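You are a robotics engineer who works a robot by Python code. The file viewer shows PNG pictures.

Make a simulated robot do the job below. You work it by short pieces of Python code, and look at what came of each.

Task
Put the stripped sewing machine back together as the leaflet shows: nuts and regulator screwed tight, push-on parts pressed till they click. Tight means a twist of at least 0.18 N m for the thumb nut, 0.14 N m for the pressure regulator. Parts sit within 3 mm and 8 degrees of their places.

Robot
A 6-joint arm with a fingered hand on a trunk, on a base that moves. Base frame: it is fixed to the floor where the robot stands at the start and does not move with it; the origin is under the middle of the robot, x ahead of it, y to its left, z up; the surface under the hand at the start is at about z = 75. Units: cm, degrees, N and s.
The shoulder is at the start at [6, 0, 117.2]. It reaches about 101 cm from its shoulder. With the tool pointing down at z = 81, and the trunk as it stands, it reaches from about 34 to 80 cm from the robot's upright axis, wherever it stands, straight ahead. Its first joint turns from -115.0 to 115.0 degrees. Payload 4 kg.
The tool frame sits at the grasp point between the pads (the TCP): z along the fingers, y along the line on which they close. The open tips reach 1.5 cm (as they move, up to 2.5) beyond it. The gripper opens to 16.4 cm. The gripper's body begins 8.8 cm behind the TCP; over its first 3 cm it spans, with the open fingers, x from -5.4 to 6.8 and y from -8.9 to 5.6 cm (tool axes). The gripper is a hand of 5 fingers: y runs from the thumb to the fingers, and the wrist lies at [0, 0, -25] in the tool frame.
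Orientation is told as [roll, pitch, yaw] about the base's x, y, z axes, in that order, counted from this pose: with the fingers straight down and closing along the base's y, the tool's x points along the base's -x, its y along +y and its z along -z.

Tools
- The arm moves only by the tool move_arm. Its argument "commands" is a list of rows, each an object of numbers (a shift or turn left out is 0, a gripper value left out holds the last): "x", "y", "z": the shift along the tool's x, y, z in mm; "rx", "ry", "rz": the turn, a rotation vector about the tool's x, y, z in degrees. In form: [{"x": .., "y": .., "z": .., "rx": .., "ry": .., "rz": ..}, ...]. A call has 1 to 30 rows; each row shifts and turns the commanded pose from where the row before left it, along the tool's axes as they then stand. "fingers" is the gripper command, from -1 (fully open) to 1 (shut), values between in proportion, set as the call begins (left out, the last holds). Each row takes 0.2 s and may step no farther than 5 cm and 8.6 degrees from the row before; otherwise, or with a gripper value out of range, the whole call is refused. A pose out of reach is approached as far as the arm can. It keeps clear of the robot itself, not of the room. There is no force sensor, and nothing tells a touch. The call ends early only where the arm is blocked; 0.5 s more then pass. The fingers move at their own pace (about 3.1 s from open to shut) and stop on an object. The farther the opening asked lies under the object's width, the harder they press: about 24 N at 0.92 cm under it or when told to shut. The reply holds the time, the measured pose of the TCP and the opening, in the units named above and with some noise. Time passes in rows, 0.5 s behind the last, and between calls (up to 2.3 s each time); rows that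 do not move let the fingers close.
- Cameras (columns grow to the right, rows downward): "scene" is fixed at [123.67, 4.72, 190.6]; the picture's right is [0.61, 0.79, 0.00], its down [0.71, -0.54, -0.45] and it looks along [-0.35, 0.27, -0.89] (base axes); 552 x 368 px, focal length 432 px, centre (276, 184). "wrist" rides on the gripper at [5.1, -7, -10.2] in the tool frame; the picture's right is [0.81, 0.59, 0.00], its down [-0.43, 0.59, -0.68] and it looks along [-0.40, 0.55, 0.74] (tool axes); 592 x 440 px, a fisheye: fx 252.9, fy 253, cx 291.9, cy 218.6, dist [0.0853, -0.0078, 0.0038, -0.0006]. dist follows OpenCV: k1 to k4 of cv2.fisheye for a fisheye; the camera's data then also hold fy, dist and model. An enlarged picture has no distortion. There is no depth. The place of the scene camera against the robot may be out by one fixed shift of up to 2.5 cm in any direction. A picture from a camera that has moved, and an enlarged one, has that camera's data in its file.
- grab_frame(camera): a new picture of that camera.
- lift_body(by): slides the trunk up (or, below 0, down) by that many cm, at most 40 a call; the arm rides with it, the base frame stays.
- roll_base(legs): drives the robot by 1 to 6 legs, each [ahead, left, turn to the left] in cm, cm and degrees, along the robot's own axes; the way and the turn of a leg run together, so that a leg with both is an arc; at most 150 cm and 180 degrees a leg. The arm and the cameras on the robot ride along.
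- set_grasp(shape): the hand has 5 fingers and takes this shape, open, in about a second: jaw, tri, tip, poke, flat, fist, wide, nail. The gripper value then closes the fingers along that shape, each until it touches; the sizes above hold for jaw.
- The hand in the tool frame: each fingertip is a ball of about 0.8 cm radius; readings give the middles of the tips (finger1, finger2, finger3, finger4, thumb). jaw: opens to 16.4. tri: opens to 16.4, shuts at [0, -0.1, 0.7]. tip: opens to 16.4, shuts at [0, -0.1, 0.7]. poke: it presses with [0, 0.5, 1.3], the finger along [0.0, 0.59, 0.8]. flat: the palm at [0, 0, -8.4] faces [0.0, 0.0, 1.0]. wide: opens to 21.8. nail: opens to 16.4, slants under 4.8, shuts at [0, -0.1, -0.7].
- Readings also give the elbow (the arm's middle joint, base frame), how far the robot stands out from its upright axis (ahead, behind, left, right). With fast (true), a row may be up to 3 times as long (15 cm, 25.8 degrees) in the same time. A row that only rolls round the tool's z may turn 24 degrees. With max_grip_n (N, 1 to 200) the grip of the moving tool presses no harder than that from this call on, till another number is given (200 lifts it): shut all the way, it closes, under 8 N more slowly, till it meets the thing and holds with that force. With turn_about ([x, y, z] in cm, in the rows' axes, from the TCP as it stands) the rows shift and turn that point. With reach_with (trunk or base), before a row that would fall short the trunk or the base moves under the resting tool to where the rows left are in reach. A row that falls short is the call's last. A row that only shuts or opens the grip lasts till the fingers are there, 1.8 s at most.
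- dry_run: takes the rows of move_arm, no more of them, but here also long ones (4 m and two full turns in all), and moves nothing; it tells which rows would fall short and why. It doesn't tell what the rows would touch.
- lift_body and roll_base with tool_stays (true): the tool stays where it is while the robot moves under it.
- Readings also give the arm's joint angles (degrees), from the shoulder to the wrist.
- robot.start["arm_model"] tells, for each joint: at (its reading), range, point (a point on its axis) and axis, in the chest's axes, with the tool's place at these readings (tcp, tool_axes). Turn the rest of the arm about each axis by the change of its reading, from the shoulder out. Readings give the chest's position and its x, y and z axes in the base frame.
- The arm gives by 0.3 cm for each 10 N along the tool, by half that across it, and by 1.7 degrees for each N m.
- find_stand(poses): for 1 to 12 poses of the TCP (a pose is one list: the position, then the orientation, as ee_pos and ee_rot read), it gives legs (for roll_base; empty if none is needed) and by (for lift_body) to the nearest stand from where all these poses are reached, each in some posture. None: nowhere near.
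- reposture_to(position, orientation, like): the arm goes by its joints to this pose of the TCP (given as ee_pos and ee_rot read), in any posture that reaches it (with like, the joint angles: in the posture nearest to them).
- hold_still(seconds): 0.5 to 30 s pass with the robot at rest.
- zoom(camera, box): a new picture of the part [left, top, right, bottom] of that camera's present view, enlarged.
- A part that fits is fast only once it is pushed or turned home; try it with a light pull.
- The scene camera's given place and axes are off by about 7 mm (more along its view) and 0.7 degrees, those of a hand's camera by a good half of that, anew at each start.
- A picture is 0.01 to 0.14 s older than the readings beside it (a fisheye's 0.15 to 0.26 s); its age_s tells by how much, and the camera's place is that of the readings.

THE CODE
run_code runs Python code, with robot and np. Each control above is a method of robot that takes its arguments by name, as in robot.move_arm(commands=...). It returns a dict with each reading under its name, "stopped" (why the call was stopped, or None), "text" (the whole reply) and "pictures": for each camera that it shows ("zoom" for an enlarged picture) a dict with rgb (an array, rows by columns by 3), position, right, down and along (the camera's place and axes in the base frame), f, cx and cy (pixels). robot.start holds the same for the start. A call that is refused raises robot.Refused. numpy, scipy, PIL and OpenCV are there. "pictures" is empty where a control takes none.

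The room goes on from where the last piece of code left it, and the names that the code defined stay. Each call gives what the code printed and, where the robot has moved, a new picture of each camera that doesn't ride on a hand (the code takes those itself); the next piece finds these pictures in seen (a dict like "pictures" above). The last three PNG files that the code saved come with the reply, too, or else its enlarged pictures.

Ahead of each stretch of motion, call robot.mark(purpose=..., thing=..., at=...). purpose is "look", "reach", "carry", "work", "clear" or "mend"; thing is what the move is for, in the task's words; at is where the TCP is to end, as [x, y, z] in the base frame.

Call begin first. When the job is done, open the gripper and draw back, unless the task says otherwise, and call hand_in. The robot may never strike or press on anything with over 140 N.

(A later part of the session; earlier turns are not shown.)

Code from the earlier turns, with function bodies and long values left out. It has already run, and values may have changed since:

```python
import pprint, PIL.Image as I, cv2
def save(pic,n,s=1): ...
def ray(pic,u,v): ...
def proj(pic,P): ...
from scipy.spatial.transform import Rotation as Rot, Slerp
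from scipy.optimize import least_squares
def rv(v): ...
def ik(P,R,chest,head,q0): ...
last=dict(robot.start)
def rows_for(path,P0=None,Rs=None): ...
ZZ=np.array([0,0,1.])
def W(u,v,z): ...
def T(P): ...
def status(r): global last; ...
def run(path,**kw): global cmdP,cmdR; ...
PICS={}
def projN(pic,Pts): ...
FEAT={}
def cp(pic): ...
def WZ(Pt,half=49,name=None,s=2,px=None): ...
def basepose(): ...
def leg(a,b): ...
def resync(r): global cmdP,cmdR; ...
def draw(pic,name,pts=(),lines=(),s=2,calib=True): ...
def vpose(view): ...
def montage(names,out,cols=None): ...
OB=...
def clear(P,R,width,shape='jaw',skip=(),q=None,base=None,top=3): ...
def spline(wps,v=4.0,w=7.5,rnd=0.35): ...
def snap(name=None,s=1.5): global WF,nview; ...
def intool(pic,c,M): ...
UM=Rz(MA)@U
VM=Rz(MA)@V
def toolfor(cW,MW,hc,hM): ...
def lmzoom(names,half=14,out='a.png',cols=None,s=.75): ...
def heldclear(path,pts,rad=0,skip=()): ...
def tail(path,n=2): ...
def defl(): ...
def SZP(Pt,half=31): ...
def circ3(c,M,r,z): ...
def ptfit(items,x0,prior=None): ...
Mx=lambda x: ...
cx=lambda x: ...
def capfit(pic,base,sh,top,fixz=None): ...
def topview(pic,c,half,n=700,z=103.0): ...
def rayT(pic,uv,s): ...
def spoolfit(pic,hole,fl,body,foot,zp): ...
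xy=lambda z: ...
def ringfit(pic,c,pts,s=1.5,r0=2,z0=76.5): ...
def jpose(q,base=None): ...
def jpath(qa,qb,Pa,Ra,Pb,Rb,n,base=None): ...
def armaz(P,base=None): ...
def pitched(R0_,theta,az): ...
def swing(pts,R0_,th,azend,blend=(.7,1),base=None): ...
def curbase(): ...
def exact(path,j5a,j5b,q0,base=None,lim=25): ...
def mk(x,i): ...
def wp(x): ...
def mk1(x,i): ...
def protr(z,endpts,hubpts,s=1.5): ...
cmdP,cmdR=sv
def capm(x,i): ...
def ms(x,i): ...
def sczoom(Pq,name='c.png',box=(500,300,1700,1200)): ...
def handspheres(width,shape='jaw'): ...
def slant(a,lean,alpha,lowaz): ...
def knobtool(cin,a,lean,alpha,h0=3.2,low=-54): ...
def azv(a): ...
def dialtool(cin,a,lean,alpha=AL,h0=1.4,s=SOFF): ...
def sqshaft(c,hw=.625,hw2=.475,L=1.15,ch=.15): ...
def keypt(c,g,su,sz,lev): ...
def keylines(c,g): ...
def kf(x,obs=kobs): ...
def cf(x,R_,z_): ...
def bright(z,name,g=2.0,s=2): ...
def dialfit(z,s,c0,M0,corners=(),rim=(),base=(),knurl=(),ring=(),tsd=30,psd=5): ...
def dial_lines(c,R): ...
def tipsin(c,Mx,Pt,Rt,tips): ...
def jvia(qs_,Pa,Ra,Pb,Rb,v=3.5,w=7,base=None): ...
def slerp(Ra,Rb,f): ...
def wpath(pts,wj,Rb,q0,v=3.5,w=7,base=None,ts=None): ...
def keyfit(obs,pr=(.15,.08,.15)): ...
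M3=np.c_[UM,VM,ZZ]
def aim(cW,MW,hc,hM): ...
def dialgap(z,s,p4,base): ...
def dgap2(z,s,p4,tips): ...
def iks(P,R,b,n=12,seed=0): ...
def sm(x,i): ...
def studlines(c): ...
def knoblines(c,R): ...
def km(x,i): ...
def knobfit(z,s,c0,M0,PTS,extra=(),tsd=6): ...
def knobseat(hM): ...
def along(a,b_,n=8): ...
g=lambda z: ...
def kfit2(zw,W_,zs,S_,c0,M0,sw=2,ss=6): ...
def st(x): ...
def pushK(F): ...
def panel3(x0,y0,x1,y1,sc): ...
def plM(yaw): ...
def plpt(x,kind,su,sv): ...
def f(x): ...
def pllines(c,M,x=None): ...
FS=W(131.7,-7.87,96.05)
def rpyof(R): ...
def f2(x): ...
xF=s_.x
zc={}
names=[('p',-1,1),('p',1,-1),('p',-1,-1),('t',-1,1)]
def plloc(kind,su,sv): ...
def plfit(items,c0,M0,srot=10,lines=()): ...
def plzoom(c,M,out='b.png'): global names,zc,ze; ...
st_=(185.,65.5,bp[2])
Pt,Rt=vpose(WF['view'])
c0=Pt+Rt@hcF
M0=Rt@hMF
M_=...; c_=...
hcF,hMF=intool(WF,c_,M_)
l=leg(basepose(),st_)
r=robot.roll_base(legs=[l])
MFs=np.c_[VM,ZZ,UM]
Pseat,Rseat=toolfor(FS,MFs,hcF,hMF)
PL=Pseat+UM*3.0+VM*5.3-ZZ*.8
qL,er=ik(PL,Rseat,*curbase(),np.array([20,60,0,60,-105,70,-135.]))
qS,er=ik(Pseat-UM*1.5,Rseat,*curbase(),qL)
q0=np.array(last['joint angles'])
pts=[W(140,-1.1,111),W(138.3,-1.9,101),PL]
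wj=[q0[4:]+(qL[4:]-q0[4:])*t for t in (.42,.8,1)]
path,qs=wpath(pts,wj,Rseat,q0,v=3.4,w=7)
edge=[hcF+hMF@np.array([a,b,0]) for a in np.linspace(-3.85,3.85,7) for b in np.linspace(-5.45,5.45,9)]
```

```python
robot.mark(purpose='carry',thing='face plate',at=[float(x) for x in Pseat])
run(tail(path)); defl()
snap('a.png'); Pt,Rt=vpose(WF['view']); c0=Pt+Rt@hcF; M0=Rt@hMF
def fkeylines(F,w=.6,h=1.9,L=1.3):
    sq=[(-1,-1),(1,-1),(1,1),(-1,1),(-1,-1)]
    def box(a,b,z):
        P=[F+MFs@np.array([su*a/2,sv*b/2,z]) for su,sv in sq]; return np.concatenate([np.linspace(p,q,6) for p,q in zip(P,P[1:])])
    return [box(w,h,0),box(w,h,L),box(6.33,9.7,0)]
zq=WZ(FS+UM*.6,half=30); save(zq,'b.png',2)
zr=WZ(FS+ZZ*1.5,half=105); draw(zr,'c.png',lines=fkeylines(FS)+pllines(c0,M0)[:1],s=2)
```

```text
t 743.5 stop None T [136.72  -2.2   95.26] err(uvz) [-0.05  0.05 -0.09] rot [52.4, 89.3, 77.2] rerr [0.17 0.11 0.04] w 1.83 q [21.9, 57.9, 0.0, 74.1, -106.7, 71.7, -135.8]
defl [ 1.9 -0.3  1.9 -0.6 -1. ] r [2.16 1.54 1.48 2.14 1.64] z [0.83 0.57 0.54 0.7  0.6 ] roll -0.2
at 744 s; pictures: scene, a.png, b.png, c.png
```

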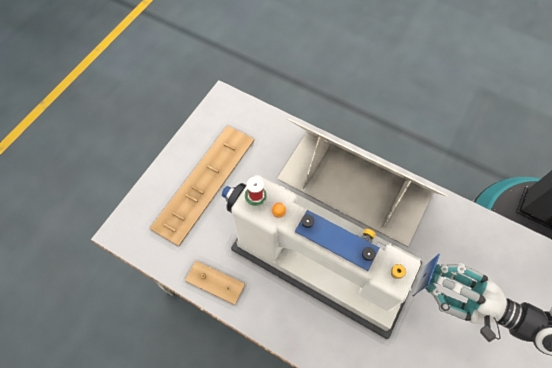

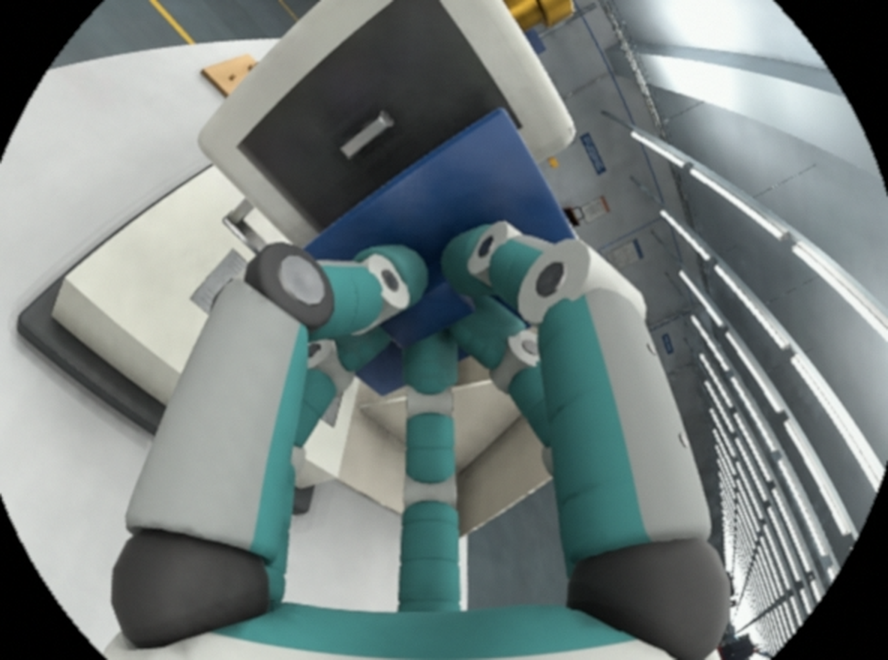

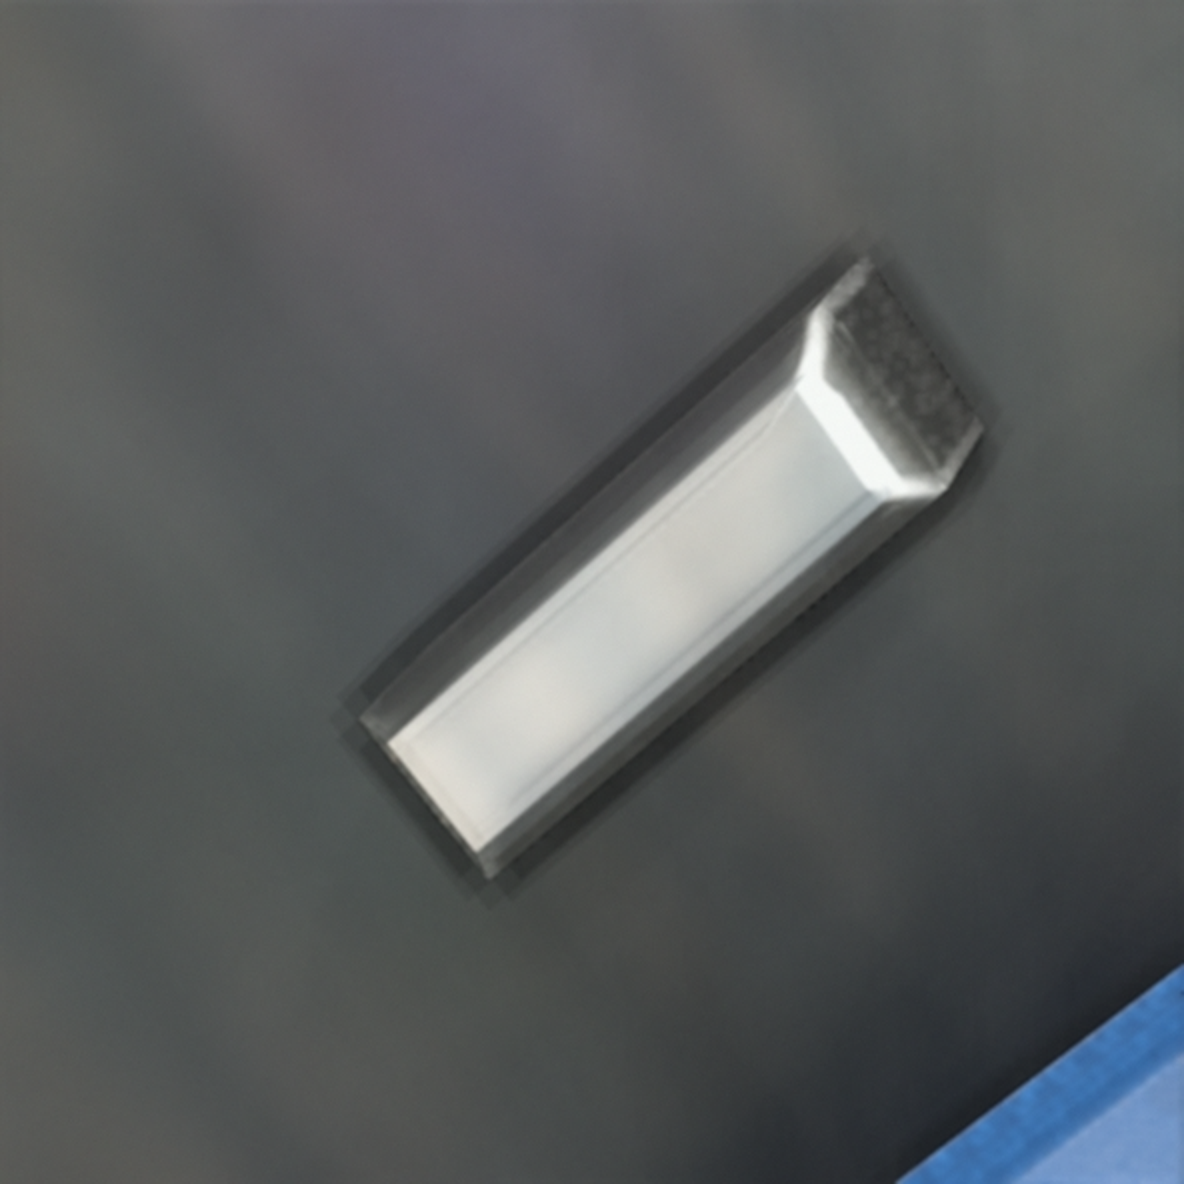

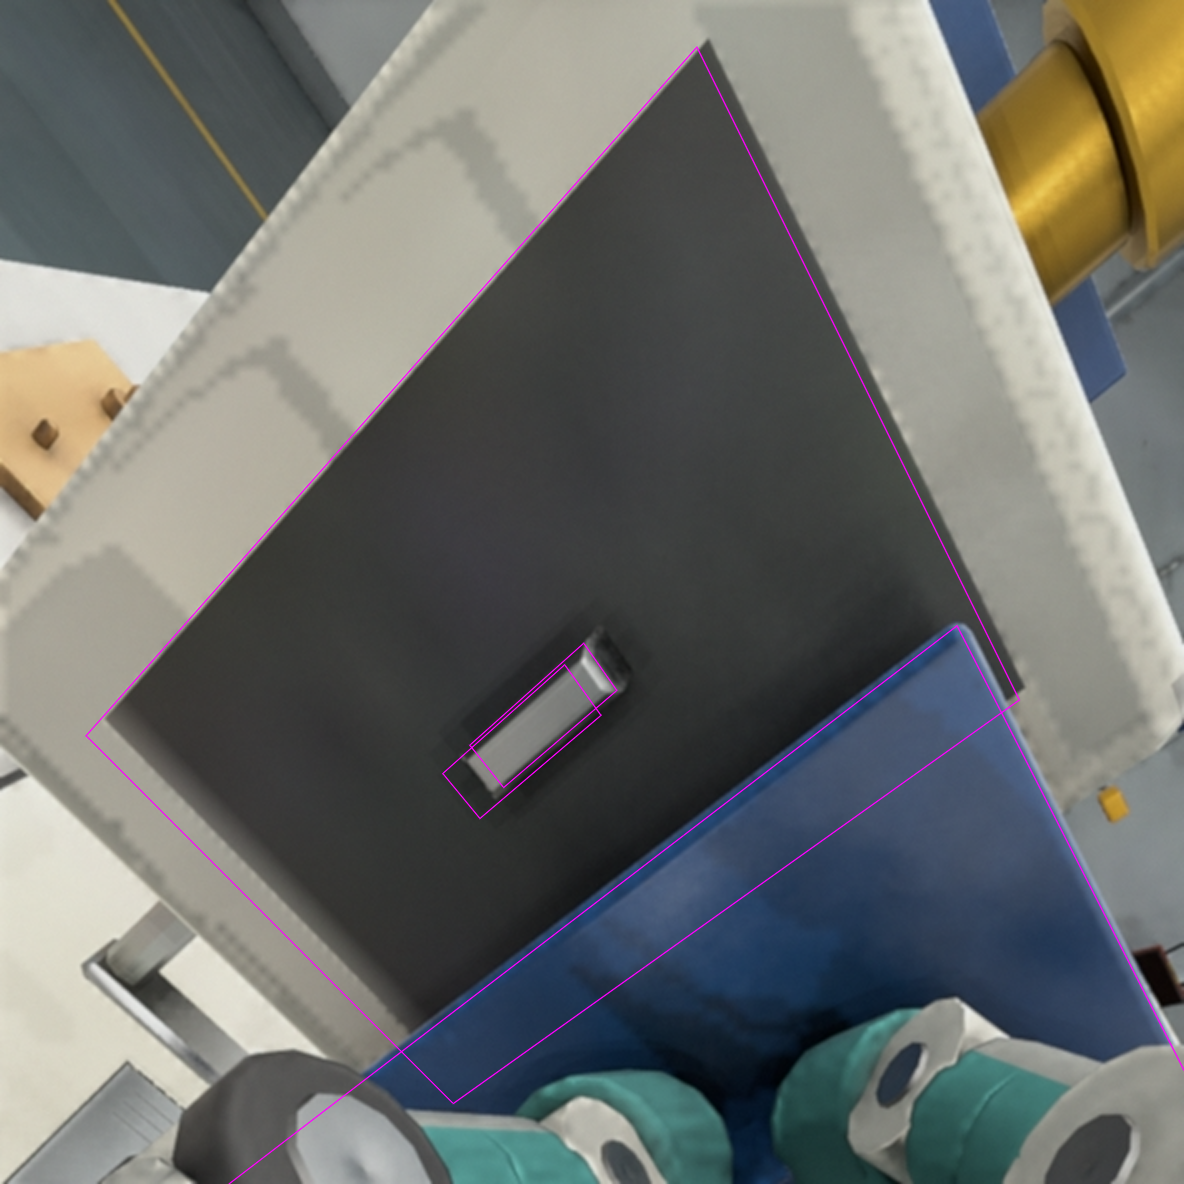

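```python
kobs=[(zq,2,0,[('B',-1,1,868,256),('B',1,1,985,430),('S',-1,1,818,308),('S',1,1,945,490),('T',-1,1,800,378),('T',1,1,884,494),('T',-1,-1,390,743),('T',1,-1,478,850),('S',-1,-1,362,720),('S',1,-1,490,880)]),
 (zr,2,0,[('R',-1,1,709,40),('R',-1,-1,105,717),('R',1,1,1025,688)]),
 (PICS['end_a'],1.3,1,[('R',1,1,158,495),('R',-1,1,615,510),('R',1,-1,243,359),('R',-1,-1,566,370)]),
 (PICS['peg_a'],1.3,1,[('B',1,1,345,505),('B',-1,1,436,505),('S',1,1,345,334),('S',-1,1,438,338),('T',1,1,362,297),('T',-1,1,424,298),('T',1,-1,370,246),('T',-1,-1,428,248)])]
def kpose(x): return FS+M3@x[:3],rv(M3@x[3:6])@MFs
def kloc(x,k,a,b):
    w,h,L,cz,cw,ch,rw,rh,oa,ob_=x[6:16]
    return {'B':np.array([a*w/2,b*h/2,0]),'S':np.array([a*w/2,b*h/2,L-cz]),'T':np.array([a*(w/2-cw),b*(h/2-ch),L]),'R':np.array([a*rw/2+oa,b*rh/2+ob_,0])}[k]
def fk_(x):
    c,M=kpose(x); r=[]
    for pic,s,g,L in kobs:
        for k,a,b,p,q in L:
            X=c+M@kloc(x,k,a,b)
            if g: X=c+rv(M3@x[19:22])@(X-c)+M3@x[16:19]
            o,d=ray(cp(pic),p/s,q/s); r.append(np.cross(X-o,d)/.012)
    return np.r_[np.concatenate(r),x[3:6]/.3,x[16:19]/.1,x[19:22]/.3,x[14:16]/.2]
s_=least_squares(fk_,np.r_[np.zeros(6),.6,1.9,1.3,.25,.1,.1,6.33,9.5,0,0,np.zeros(6)]); xk=s_.x
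print(np.round(xk,2)); print(np.sqrt(np.diag(np.linalg.inv(s_.jac.T@s_.jac))).round(2)); print('rms',np.sqrt(np.mean(s_.fun**2)))
FS2,MF2=kpose(xk); print(T(FS2))
zs_=lmzoom(['CD'],out='c.png',cols=1,s=1.2)
plzoom(c0,M0); draw(ze,'a.png',lines=pllines(c0,M0)[:1],s=2)
```

```text
[-0.05 -0.03  0.22 -0.02 -0.09 -0.05  0.6   2.01  1.17  0.2   0.1   0.11  6.26  9.45  0.    0.02  0.07  0.03  0.04 -0.07 -0.01  0.04]
[0.08 0.01 0.02 0.07 0.19 0.19 0.01 0.02 0.01 0.01 0.01 0.01 0.03 0.05 0.01 0.01 0.06 0.01 0.09 0.1  0.18 0.19]
rms 0.3654217126632832
[131.65  -7.9   96.27]
at 744 s; pictures: c.png, b.png, a.png
```

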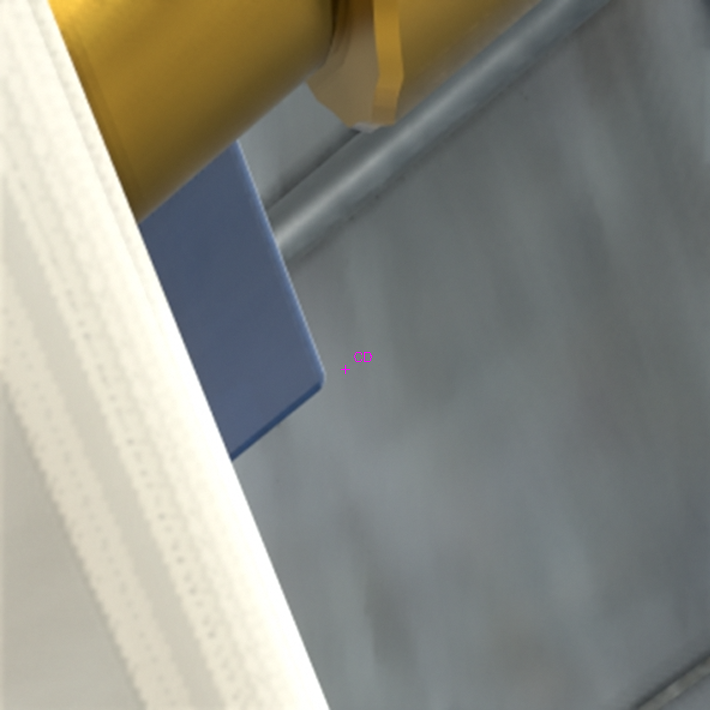

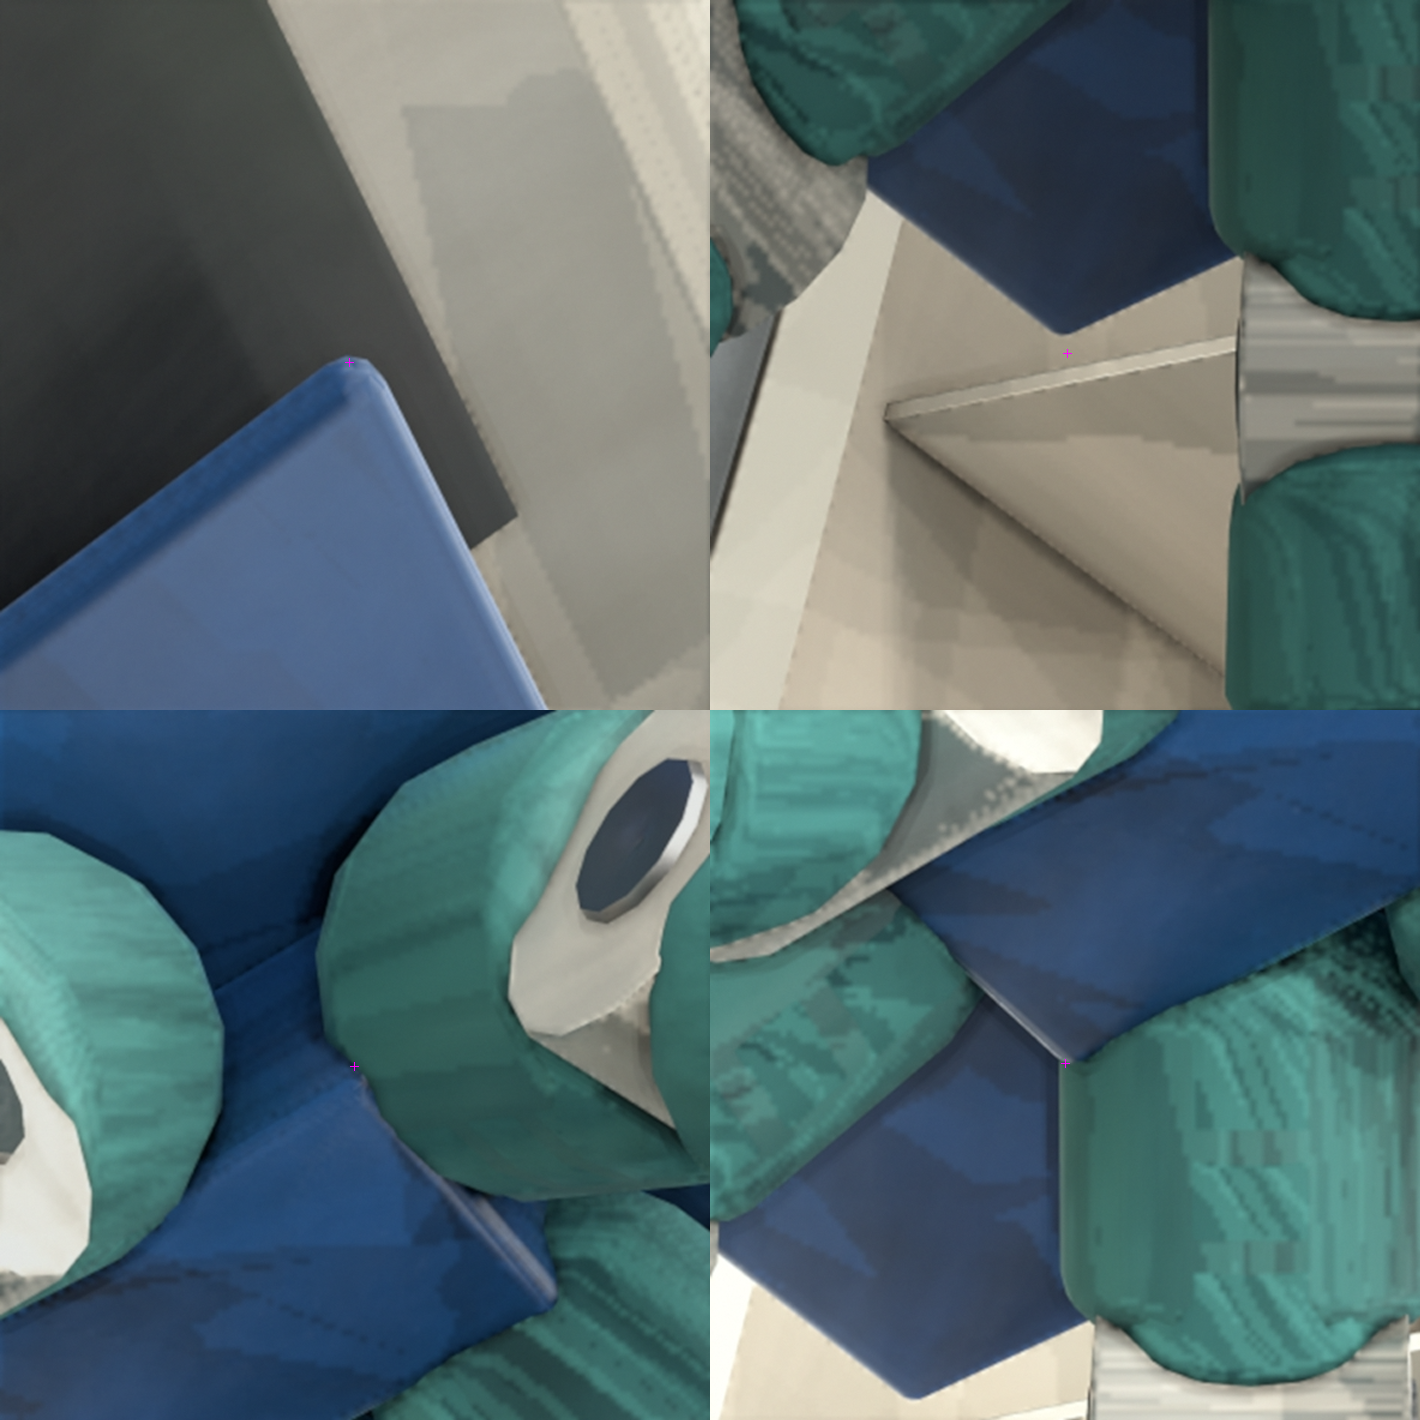

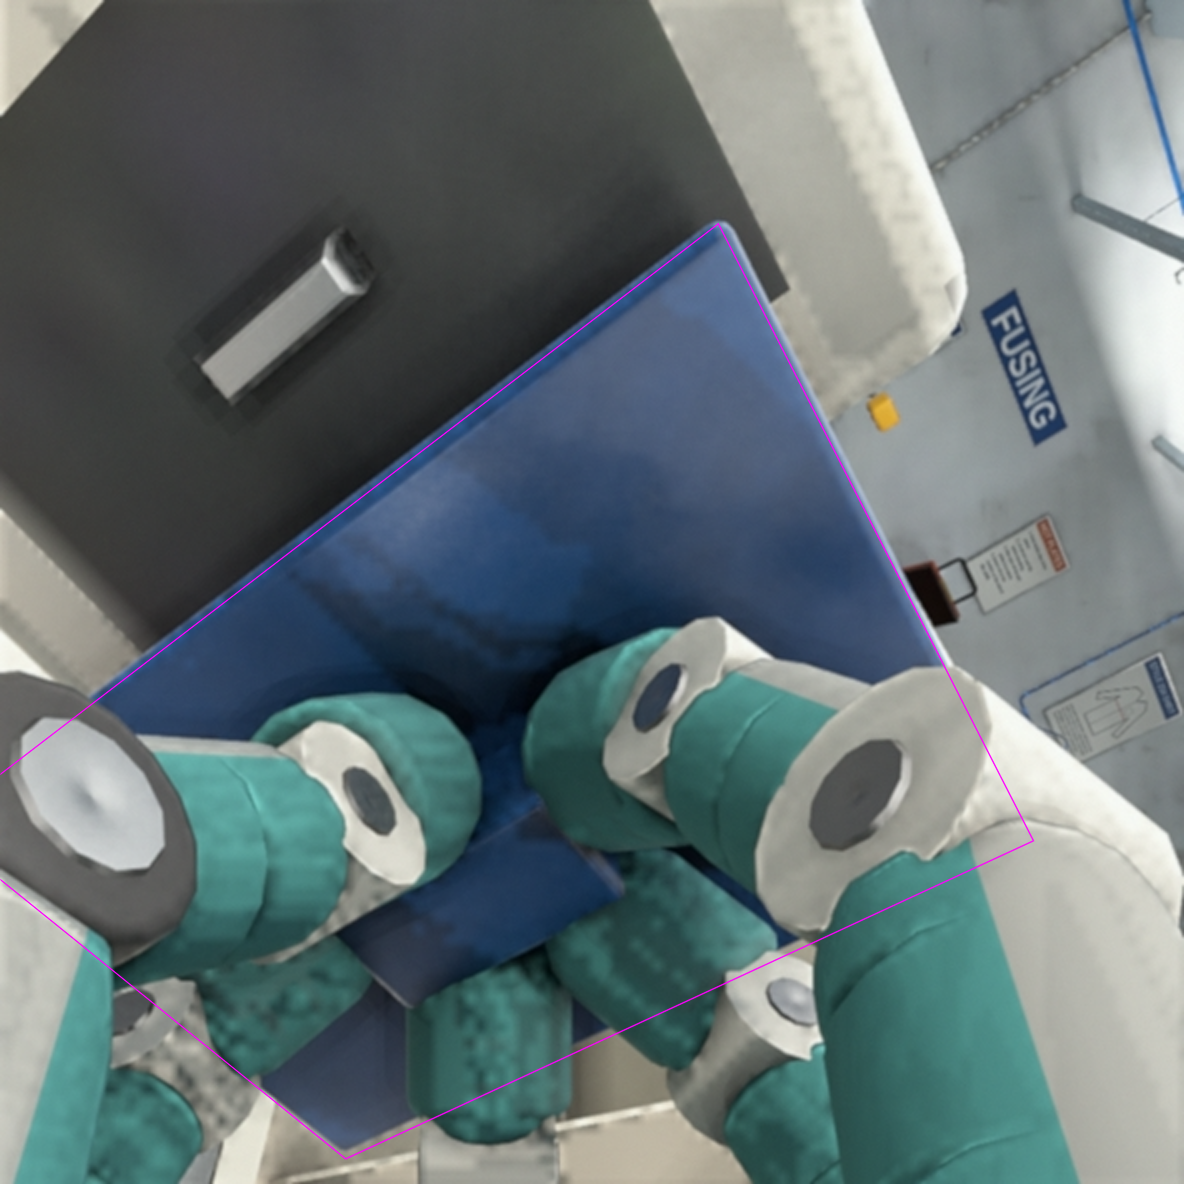

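```python
from scipy.ndimage import map_coordinates
def edgepts(pic,A,B,n=60,rng=14):
    p=cp(pic); im=pic['rgb'].astype(float); out=[]
    P=np.linspace(A,B,n); x,y=projN(p,P); q=np.c_[x,y]; t=q[-1]-q[0]; t/=np.linalg.norm(t); nn=np.array([-t[1],t[0]])
    cen=np.array(proj(p,c0)); 
    if (q[n//2]-cen)@nn<0: nn=-nn
    ss=np.arange(-rng,rng+.01,.25)
    for a in q:
        if not(rng+3<a[0]<im.shape[1]-rng-3 and rng+3<a[1]<im.shape[0]-rng-3): continue
        pr=np.mean([[map_coordinates(im[...,k],[a[1]+nn[1]*ss+t[1]*j-.5,a[0]+nn[0]*ss+t[0]*j-.5],order=1) for k in range(3)] for j in(-2,-1,0,1,2)],0)
        bl=pr[2]-np.maximum(pr[0],pr[1]); te=pr[1]-pr[0]
        if bl[:8].mean()<14 or bl[-8:].mean()>4 or te[-30:].max()>14: continue
        k=np.where(bl>8)[0].max(); lo=max(0,k-20); hi=min(len(ss)-1,k+14)
        g=np.abs(np.gradient(pr,axis=1)).sum(0)[lo:hi]; g=np.maximum(g-g.max()*.6,0); out.append(a+nn*(g@ss[lo:hi]/g.sum()))
    return out
E={'L':(('q',-1,-1),('q',-1,1)),'T':(('q',-1,1),('q',1,1)),'R':(('p',1,-1),('p',1,1)),'B':(('p',-1,-1),('p',1,-1))}
spots=[(-3.85,4.5),(-3.85,1),(-3.85,-1.5),(-1.5,5.4),(.3,5.4),(3.4,-4.8),(3.85,0)]
EP=[]
for i,(a,b) in enumerate(spots):
    z=WZ(c0+M0@np.array([a,b,.3]),half=40); im=z['rgb'].copy()
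    for n,(A,B) in E.items():
        pts=edgepts(z,c0+M0@plloc(*A),c0+M0@plloc(*B),n=120,rng=22)
        if pts: EP.append((z,n,pts))
        for p in pts: cv2.circle(im,(int(p[0]),int(p[1])),1,(255,0,255),-1)
    I.fromarray(im.astype(np.uint8)).save('t%d.png'%i)
montage(['t%d.png'%i for i in range(len(spots))],'a.png',3)
print([(n,len(p)) for z,n,p in EP])
zsf=SZP(FS2+UM*2,half=31); draw(zsf,'b.png',lines=[pllines(c0,M0)[0],pllines(c0-M0[:,2]*xF[5],M0)[0]],s=2.5)
```

```text
[('L', 37), ('T', 41), ('L', 17), ('L', 39), ('L', 5), ('T', 72), ('T', 51), ('R', 16), ('B', 31), ('R', 11)]
at 744 s; pictures: a.png, b.png
```

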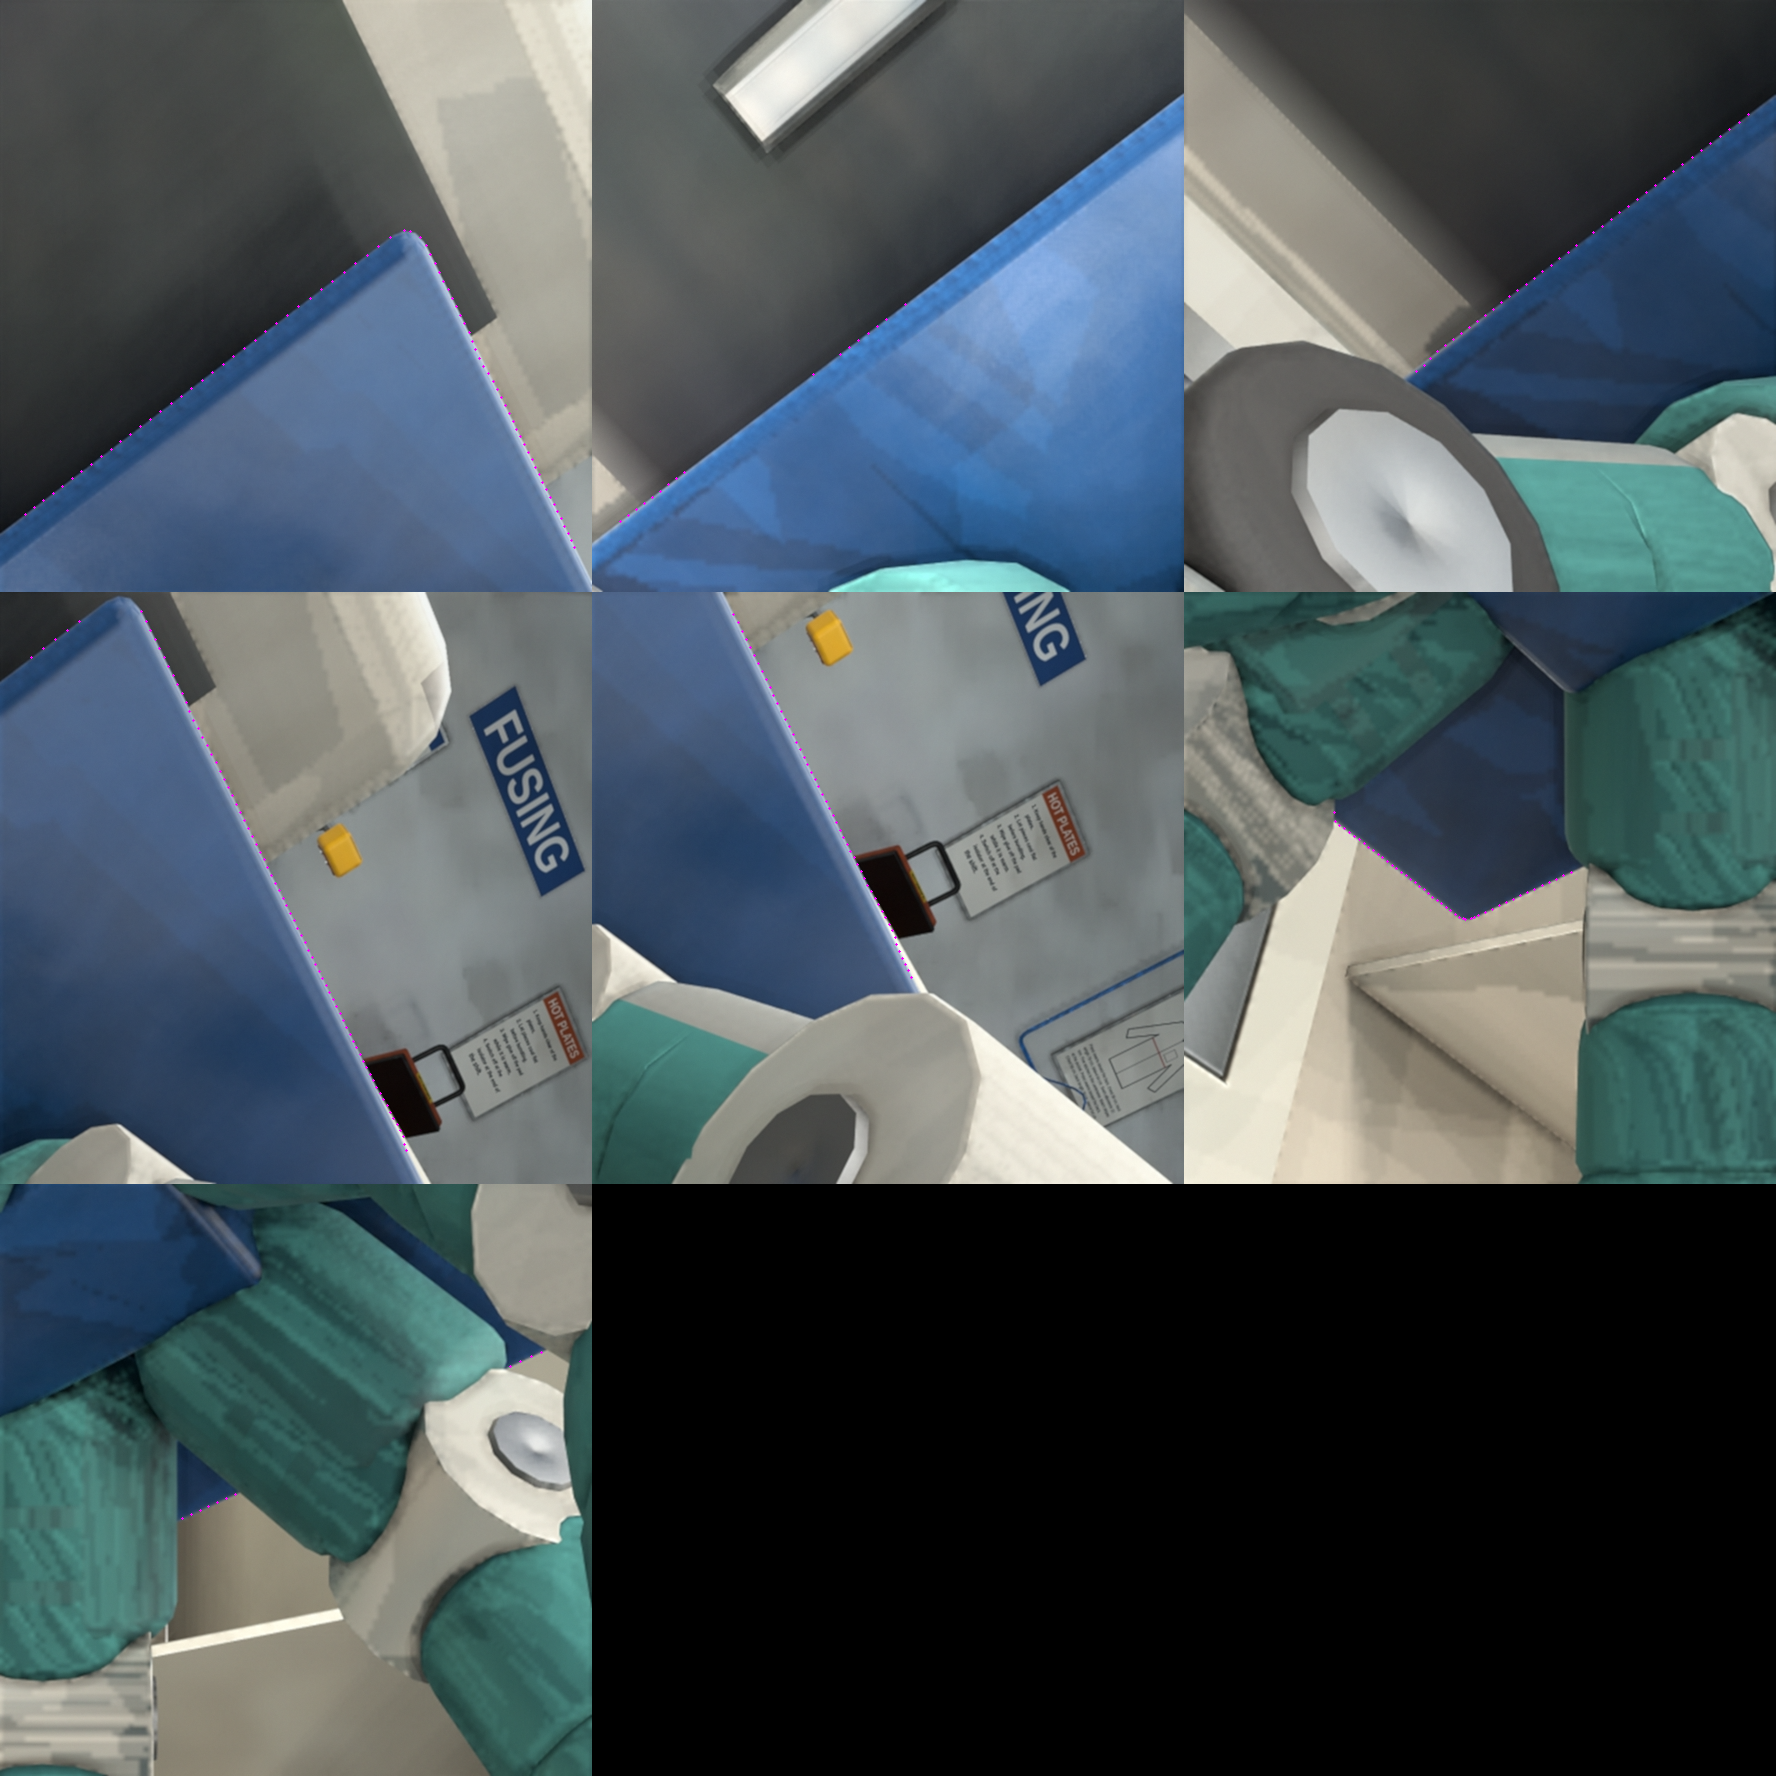

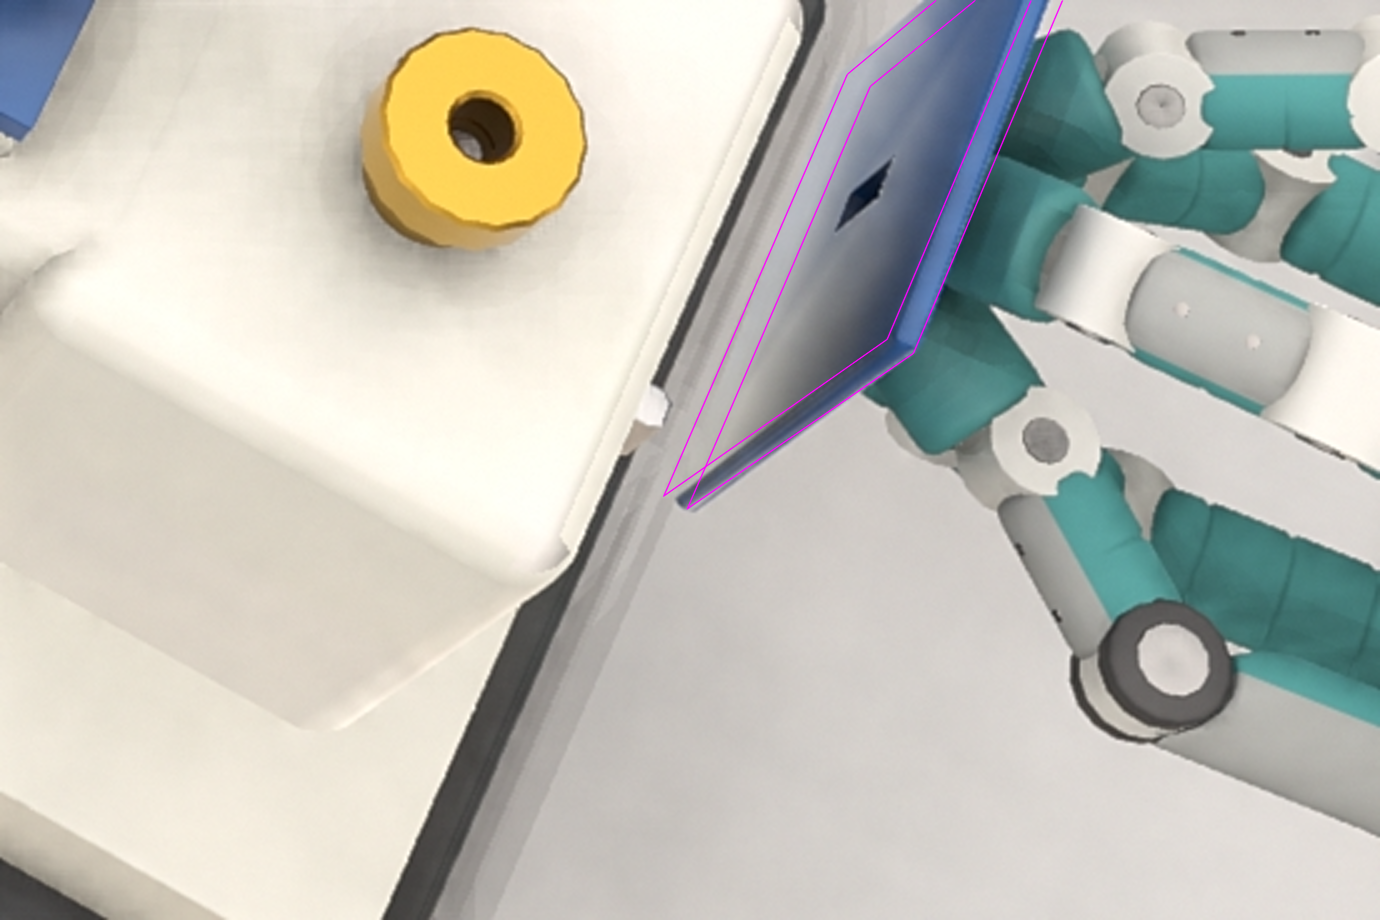

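```python
def edgefit(EP,c0,M0,rho=.08,extra=None):
    def pose(x): return c0+M3@x[:3],rv(M3@x[3:6])@M0
    def f(x):
        c,M=pose(x); a,b,t=x[6]/2-rho,x[7]/2-rho,x[8]; r=[]
        D={'L':([-a,-b,rho],[-a,b,rho],[-1,0,0]),'T':([-a,b,rho],[a,b,rho],[0,1,0]),'R':([a,-b,t-rho],[a,b,t-rho],[1,0,0]),'B':([-a,-b,t-rho],[a,-b,t-rho],[0,-1,0])}
        for z,n,pts in EP:
            A,B,o_=D[n]; A=c+M@A; B=c+M@B; p=cp(z)
            for u,v in pts[1:-2]:
                o,d=ray(p,u,v); nn=np.cross(d,B-A); nn/=np.linalg.norm(nn); nn*=np.sign(nn@(M@o_)); r.append(((o-A)@nn-rho)/.02)
        return np.r_[r,(x[6]-7.69)/.03,(x[7]-10.88)/.04,(x[8]-.33)/.04]
    s_=least_squares(f,np.r_[np.zeros(6),7.69,10.88,.33],loss='soft_l1'); print(np.round(s_.x,2),'rms',np.sqrt(np.mean(s_.fun**2)).round(2),'sd',np.sqrt(np.diag(np.linalg.inv(s_.jac.T@s_.jac))).round(2)); return (*pose(s_.x),s_.x)
c_,M_,xe=edgefit(EP,c0,M0); print(T(c_),M3.T@M_)
def rect(c,M,a,b,z):
    sq=[(-1,-1),(1,-1),(1,1),(-1,1),(-1,-1)]; P=[c+M@np.array([su*a/2,sv*b/2,z]) for su,sv in sq]; return np.concatenate([np.linspace(p,q,6) for p,q in zip(P,P[1:])])
L=[rect(c_,M_,xe[6],xe[7],0),rect(c_,M_,xe[6],xe[7],xe[8]),rect(c_,M_,.85,2.25,0),rect(FS2,MF2,.4,1.8,1.17),rect(FS2,MF2,.6,2,.97)]
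draw(zsf,'t.png',lines=L,s=6); I.open('t.png').crop((1350,250,2350,1300)).save('a.png')
save(zsf,'t.png',6); I.open('t.png').crop((1350,250,2350,1300)).save('b.png')
```

```text
[ 0.16 -0.08  0.05 -0.37 -0.41  1.96  7.69 10.88  0.33] rms 0.19 sd [0.07 0.02 0.02 0.05 0.17 0.52 0.02 0.03 0.04]
[134.76  -2.62  95.23] [[-0.03 -0.01  1.  ]
 [ 1.    0.    0.03]
 [-0.    1.    0.01]]
at 744 s; pictures: a.png, b.png
```

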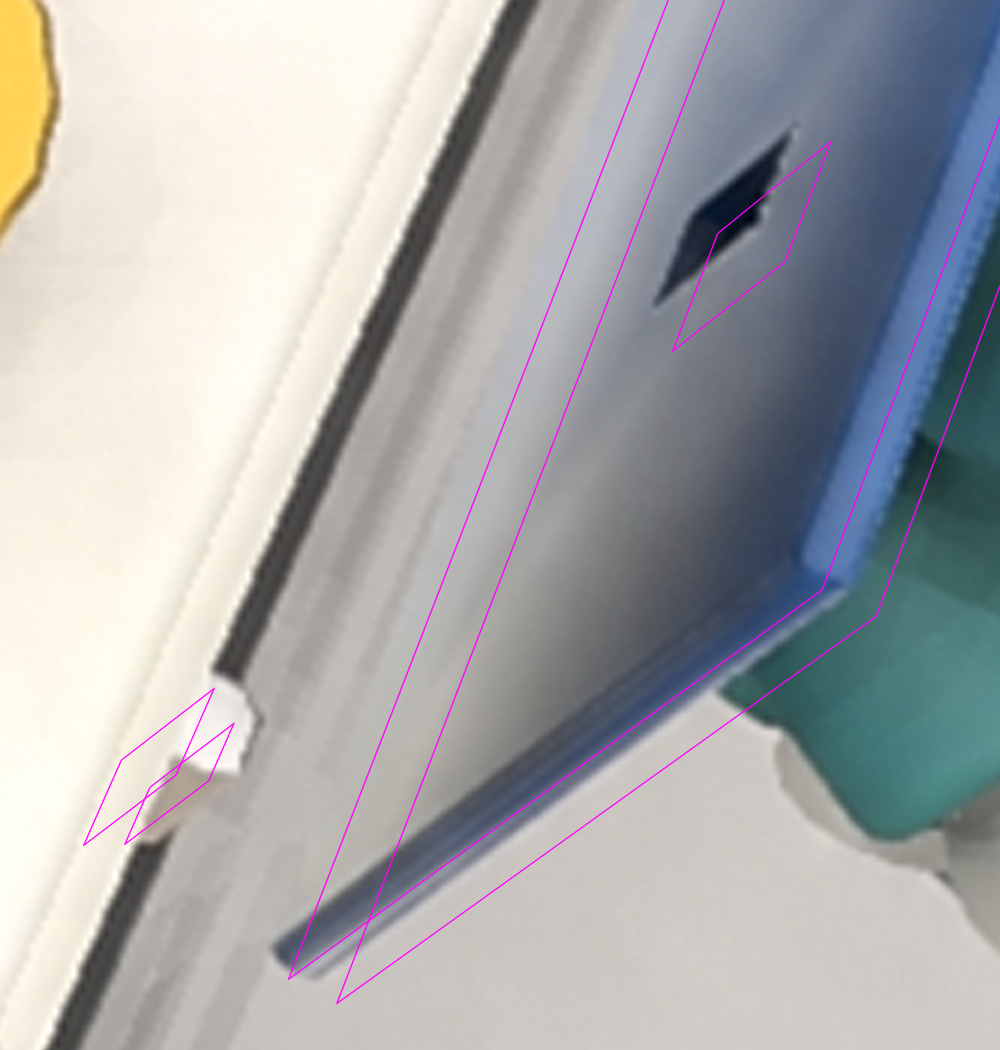

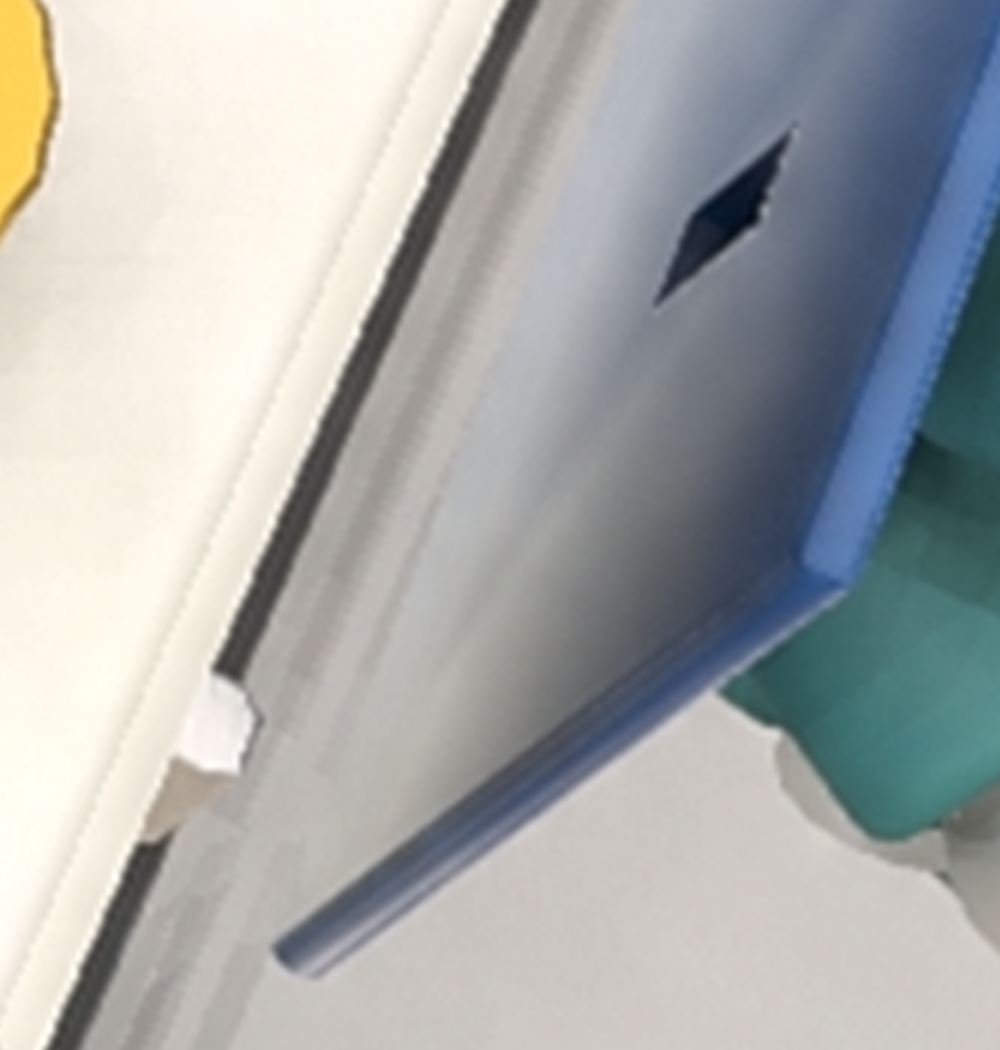

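```python
o6=np.array([1350,250])
spk=[('s',1,1,797,122),('s',-1,1,760,222),('s',-1,-1,654,307),('s',1,-1,692,208),('q',-1,1,797,563),('p',-1,1,850,588),('q',-1,-1,270,950),('p',-1,-1,318,980)]
skk=[('T',1,1,261,716),('T',-1,1,238,773),('S',1,1,243,682),('S',-1,1,205,768),('T',-1,-1,148,843)]
rho=.08
def fj(y):
    xk_=y[:22]; x=y[22:31]; so=M3@np.r_[y[31:33],0]; sw,sh=y[33:35]
    c,M=c0+M3@x[:3],rv(M3@x[3:6])@M0; a,b,t=x[6]/2-rho,x[7]/2-rho,x[8]; r=[]
    D={'L':([-a,-b,rho],[-a,b,rho],[-1,0,0]),'T':([-a,b,rho],[a,b,rho],[0,1,0]),'R':([a,-b,t-rho],[a,b,t-rho],[1,0,0]),'B':([-a,-b,t-rho],[a,-b,t-rho],[0,-1,0])}
    for n,rays in ER:
        A,B,o_=D[n]; A=c+M@A; B=c+M@B
        for o,d in rays:
            nn=np.cross(d,B-A); nn/=np.linalg.norm(nn); nn*=np.sign(nn@(M@o_)); r.append(((o-A)@nn-rho)/.02)
    r2=[]
    for k,su,sv,p,q in spk:
        X=c+M@({'s':[su*sw/2,sv*sh/2,0],'q':[su*(x[6]/2-.02),sv*x[7]/2,0],'p':[su*(x[6]/2-.02),sv*x[7]/2,t]}[k])+so
        o,d=ray(cp(zsf),(p+o6[0])/6,(q+o6[1])/6); r2.append(np.cross(X-o,d)/.03)
    ck,Mk=kpose(xk_)
    for k,su,sv,p,q in skk:
        o,d=ray(cp(zsf),(p+o6[0])/6,(q+o6[1])/6); r2.append(np.cross(ck+Mk@kloc(xk_,k,su,sv)+so-o,d)/.03)
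    return np.r_[r,np.concatenate(r2),fk_(xk_),(x[6]-7.72)/.07,(x[7]-10.92)/.1,(x[8]-.33)/.04,y[31:33]/.1]
ER=[(n,[ray(cp(z),u,v) for u,v in pts[1:-2][::3]]) for z,n,pts in EP]
s_=least_squares(fj,np.r_[xk,np.zeros(6),7.72,10.92,.33,0,0,.75,2.1],loss='soft_l1'); y=s_.x; sd=np.sqrt(np.diag(np.linalg.inv(s_.jac.T@s_.jac)))
print(np.round(y[:16],2),'\n',np.round(y[16:22],2),np.round(y[22:],2),'\n',np.round(sd[:6],2),np.round(sd[22:],2),np.sqrt(np.mean(s_.fun**2)))
FS3,MF3=kpose(y[:22]); c3,M3p=c0+M3@y[22:25],rv(M3@y[25:28])@M0
print(T(FS3),T(c3),'diff',M3.T@(FS3-c3)); print(intool(WF,c3,M3p))
print('tilt',np.degrees(Rot.from_matrix(M3.T@MF3@M3p.T@M3).as_rotvec()))
```

```text
[ 0.18 -0.04  0.28 -0.03 -0.08 -0.03  0.59  1.98  1.16  0.2   0.1   0.11  6.16  9.3   0.    0.02] 
 [-0.09  0.03  0.31 -0.06 -0.03  0.02] [ 0.07 -0.03  0.01 -0.36 -0.5   2.25  7.76 10.97  0.34 -0.11  0.09  0.71  2.12] 
 [0.07 0.01 0.02 0.08 0.2  0.19] [0.06 0.02 0.02 0.07 0.14 0.31 0.03 0.04 0.02 0.06 0.01 0.03 0.08] 0.4196522007077281
[131.88  -7.9   96.33] [134.67  -2.57  95.19] diff [-2.84 -5.31  1.15]
(array([-0.06, -0.22,  2.07]), array([[-0.01,  1.  ,  0.  ],
       [ 1.  ,  0.01, -0.01],
       [-0.01,  0.  , -1.  ]]))
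tilt [ 0.17  0.39 -2.29]
at 744 s; pictures: none, as the robot has not moved
```

```python
hcF,hMF=intool(WF,c3,M3p); FSf=FS3.copy(); PICS['face_look']=WF; vlook=WF['view']
MFt=slerp(MF3,MFs,.5)
P1,R1=aim(FSf+UM*1.58,MFt,hcF,hMF); print(T(P1),T(cmdP))
path=tail(spline([(cmdP+(P1-cmdP)*.75+UM*.15,slerp(cmdR,R1,.9)),(P1,R1)],v=1.6,rnd=.5)); print([T(p) for p,_ in path])
run(path); defl()
snap('a.png'); Pt,Rt=vpose(WF['view']); c0=Pt+Rt@hcF; M0=Rt@hMF; print('plate',T(c0),'key',T(FSf))
zsg=SZP(FS2+UM*2,half=31); so=M3@np.r_[y[31:33],0]
L=[rect(c0+so,M0,7.76,10.97,0),rect(c0+so,M0,7.76,10.97,.34),rect(c0+so,M0,.71,2.12,0),rect(FSf+so,MF3,.39,1.76,1.16)]
draw(zsg,'t.png',lines=L,s=6); I.open('t.png').crop((1000,400,2200,1900)).save('b.png')
save(zsg,'t.png',6); I.open('t.png').crop((1200,700,1900,1400)).save('c.png')
```

```text
[135.57  -7.65  96.48] [136.77  -2.25  95.35]
[array([136.64,  -2.93,  95.49]), array([136.39,  -4.29,  95.77]), array([136.14,  -5.65,  96.06]), array([135.79,  -6.99,  96.34]), array([135.6 ,  -7.57,  96.46]), array([135.58,  -7.63,  96.47]), array([135.57,  -7.65,  96.48])]
t 745.2 stop None T [135.56  -7.57  96.44] err(uvz) [-0.01  0.08 -0.04] rot [66.6, 89.4, 89.2] rerr [ 0.09 -0.19  0.12] w 1.83 q [20.9, 68.2, 0.0, 52.3, -101.0, 71.7, -148.2]
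defl [ 1.9 -0.3  1.9 -0.6 -1. ] r [2.16 1.54 1.48 2.14 1.64] z [0.83 0.57 0.54 0.7  0.6 ] roll -0.01
plate [133.46  -7.92  96.32] key [131.88  -7.9   96.33]
at 745 s; pictures: scene, a.png, b.png, c.png
```

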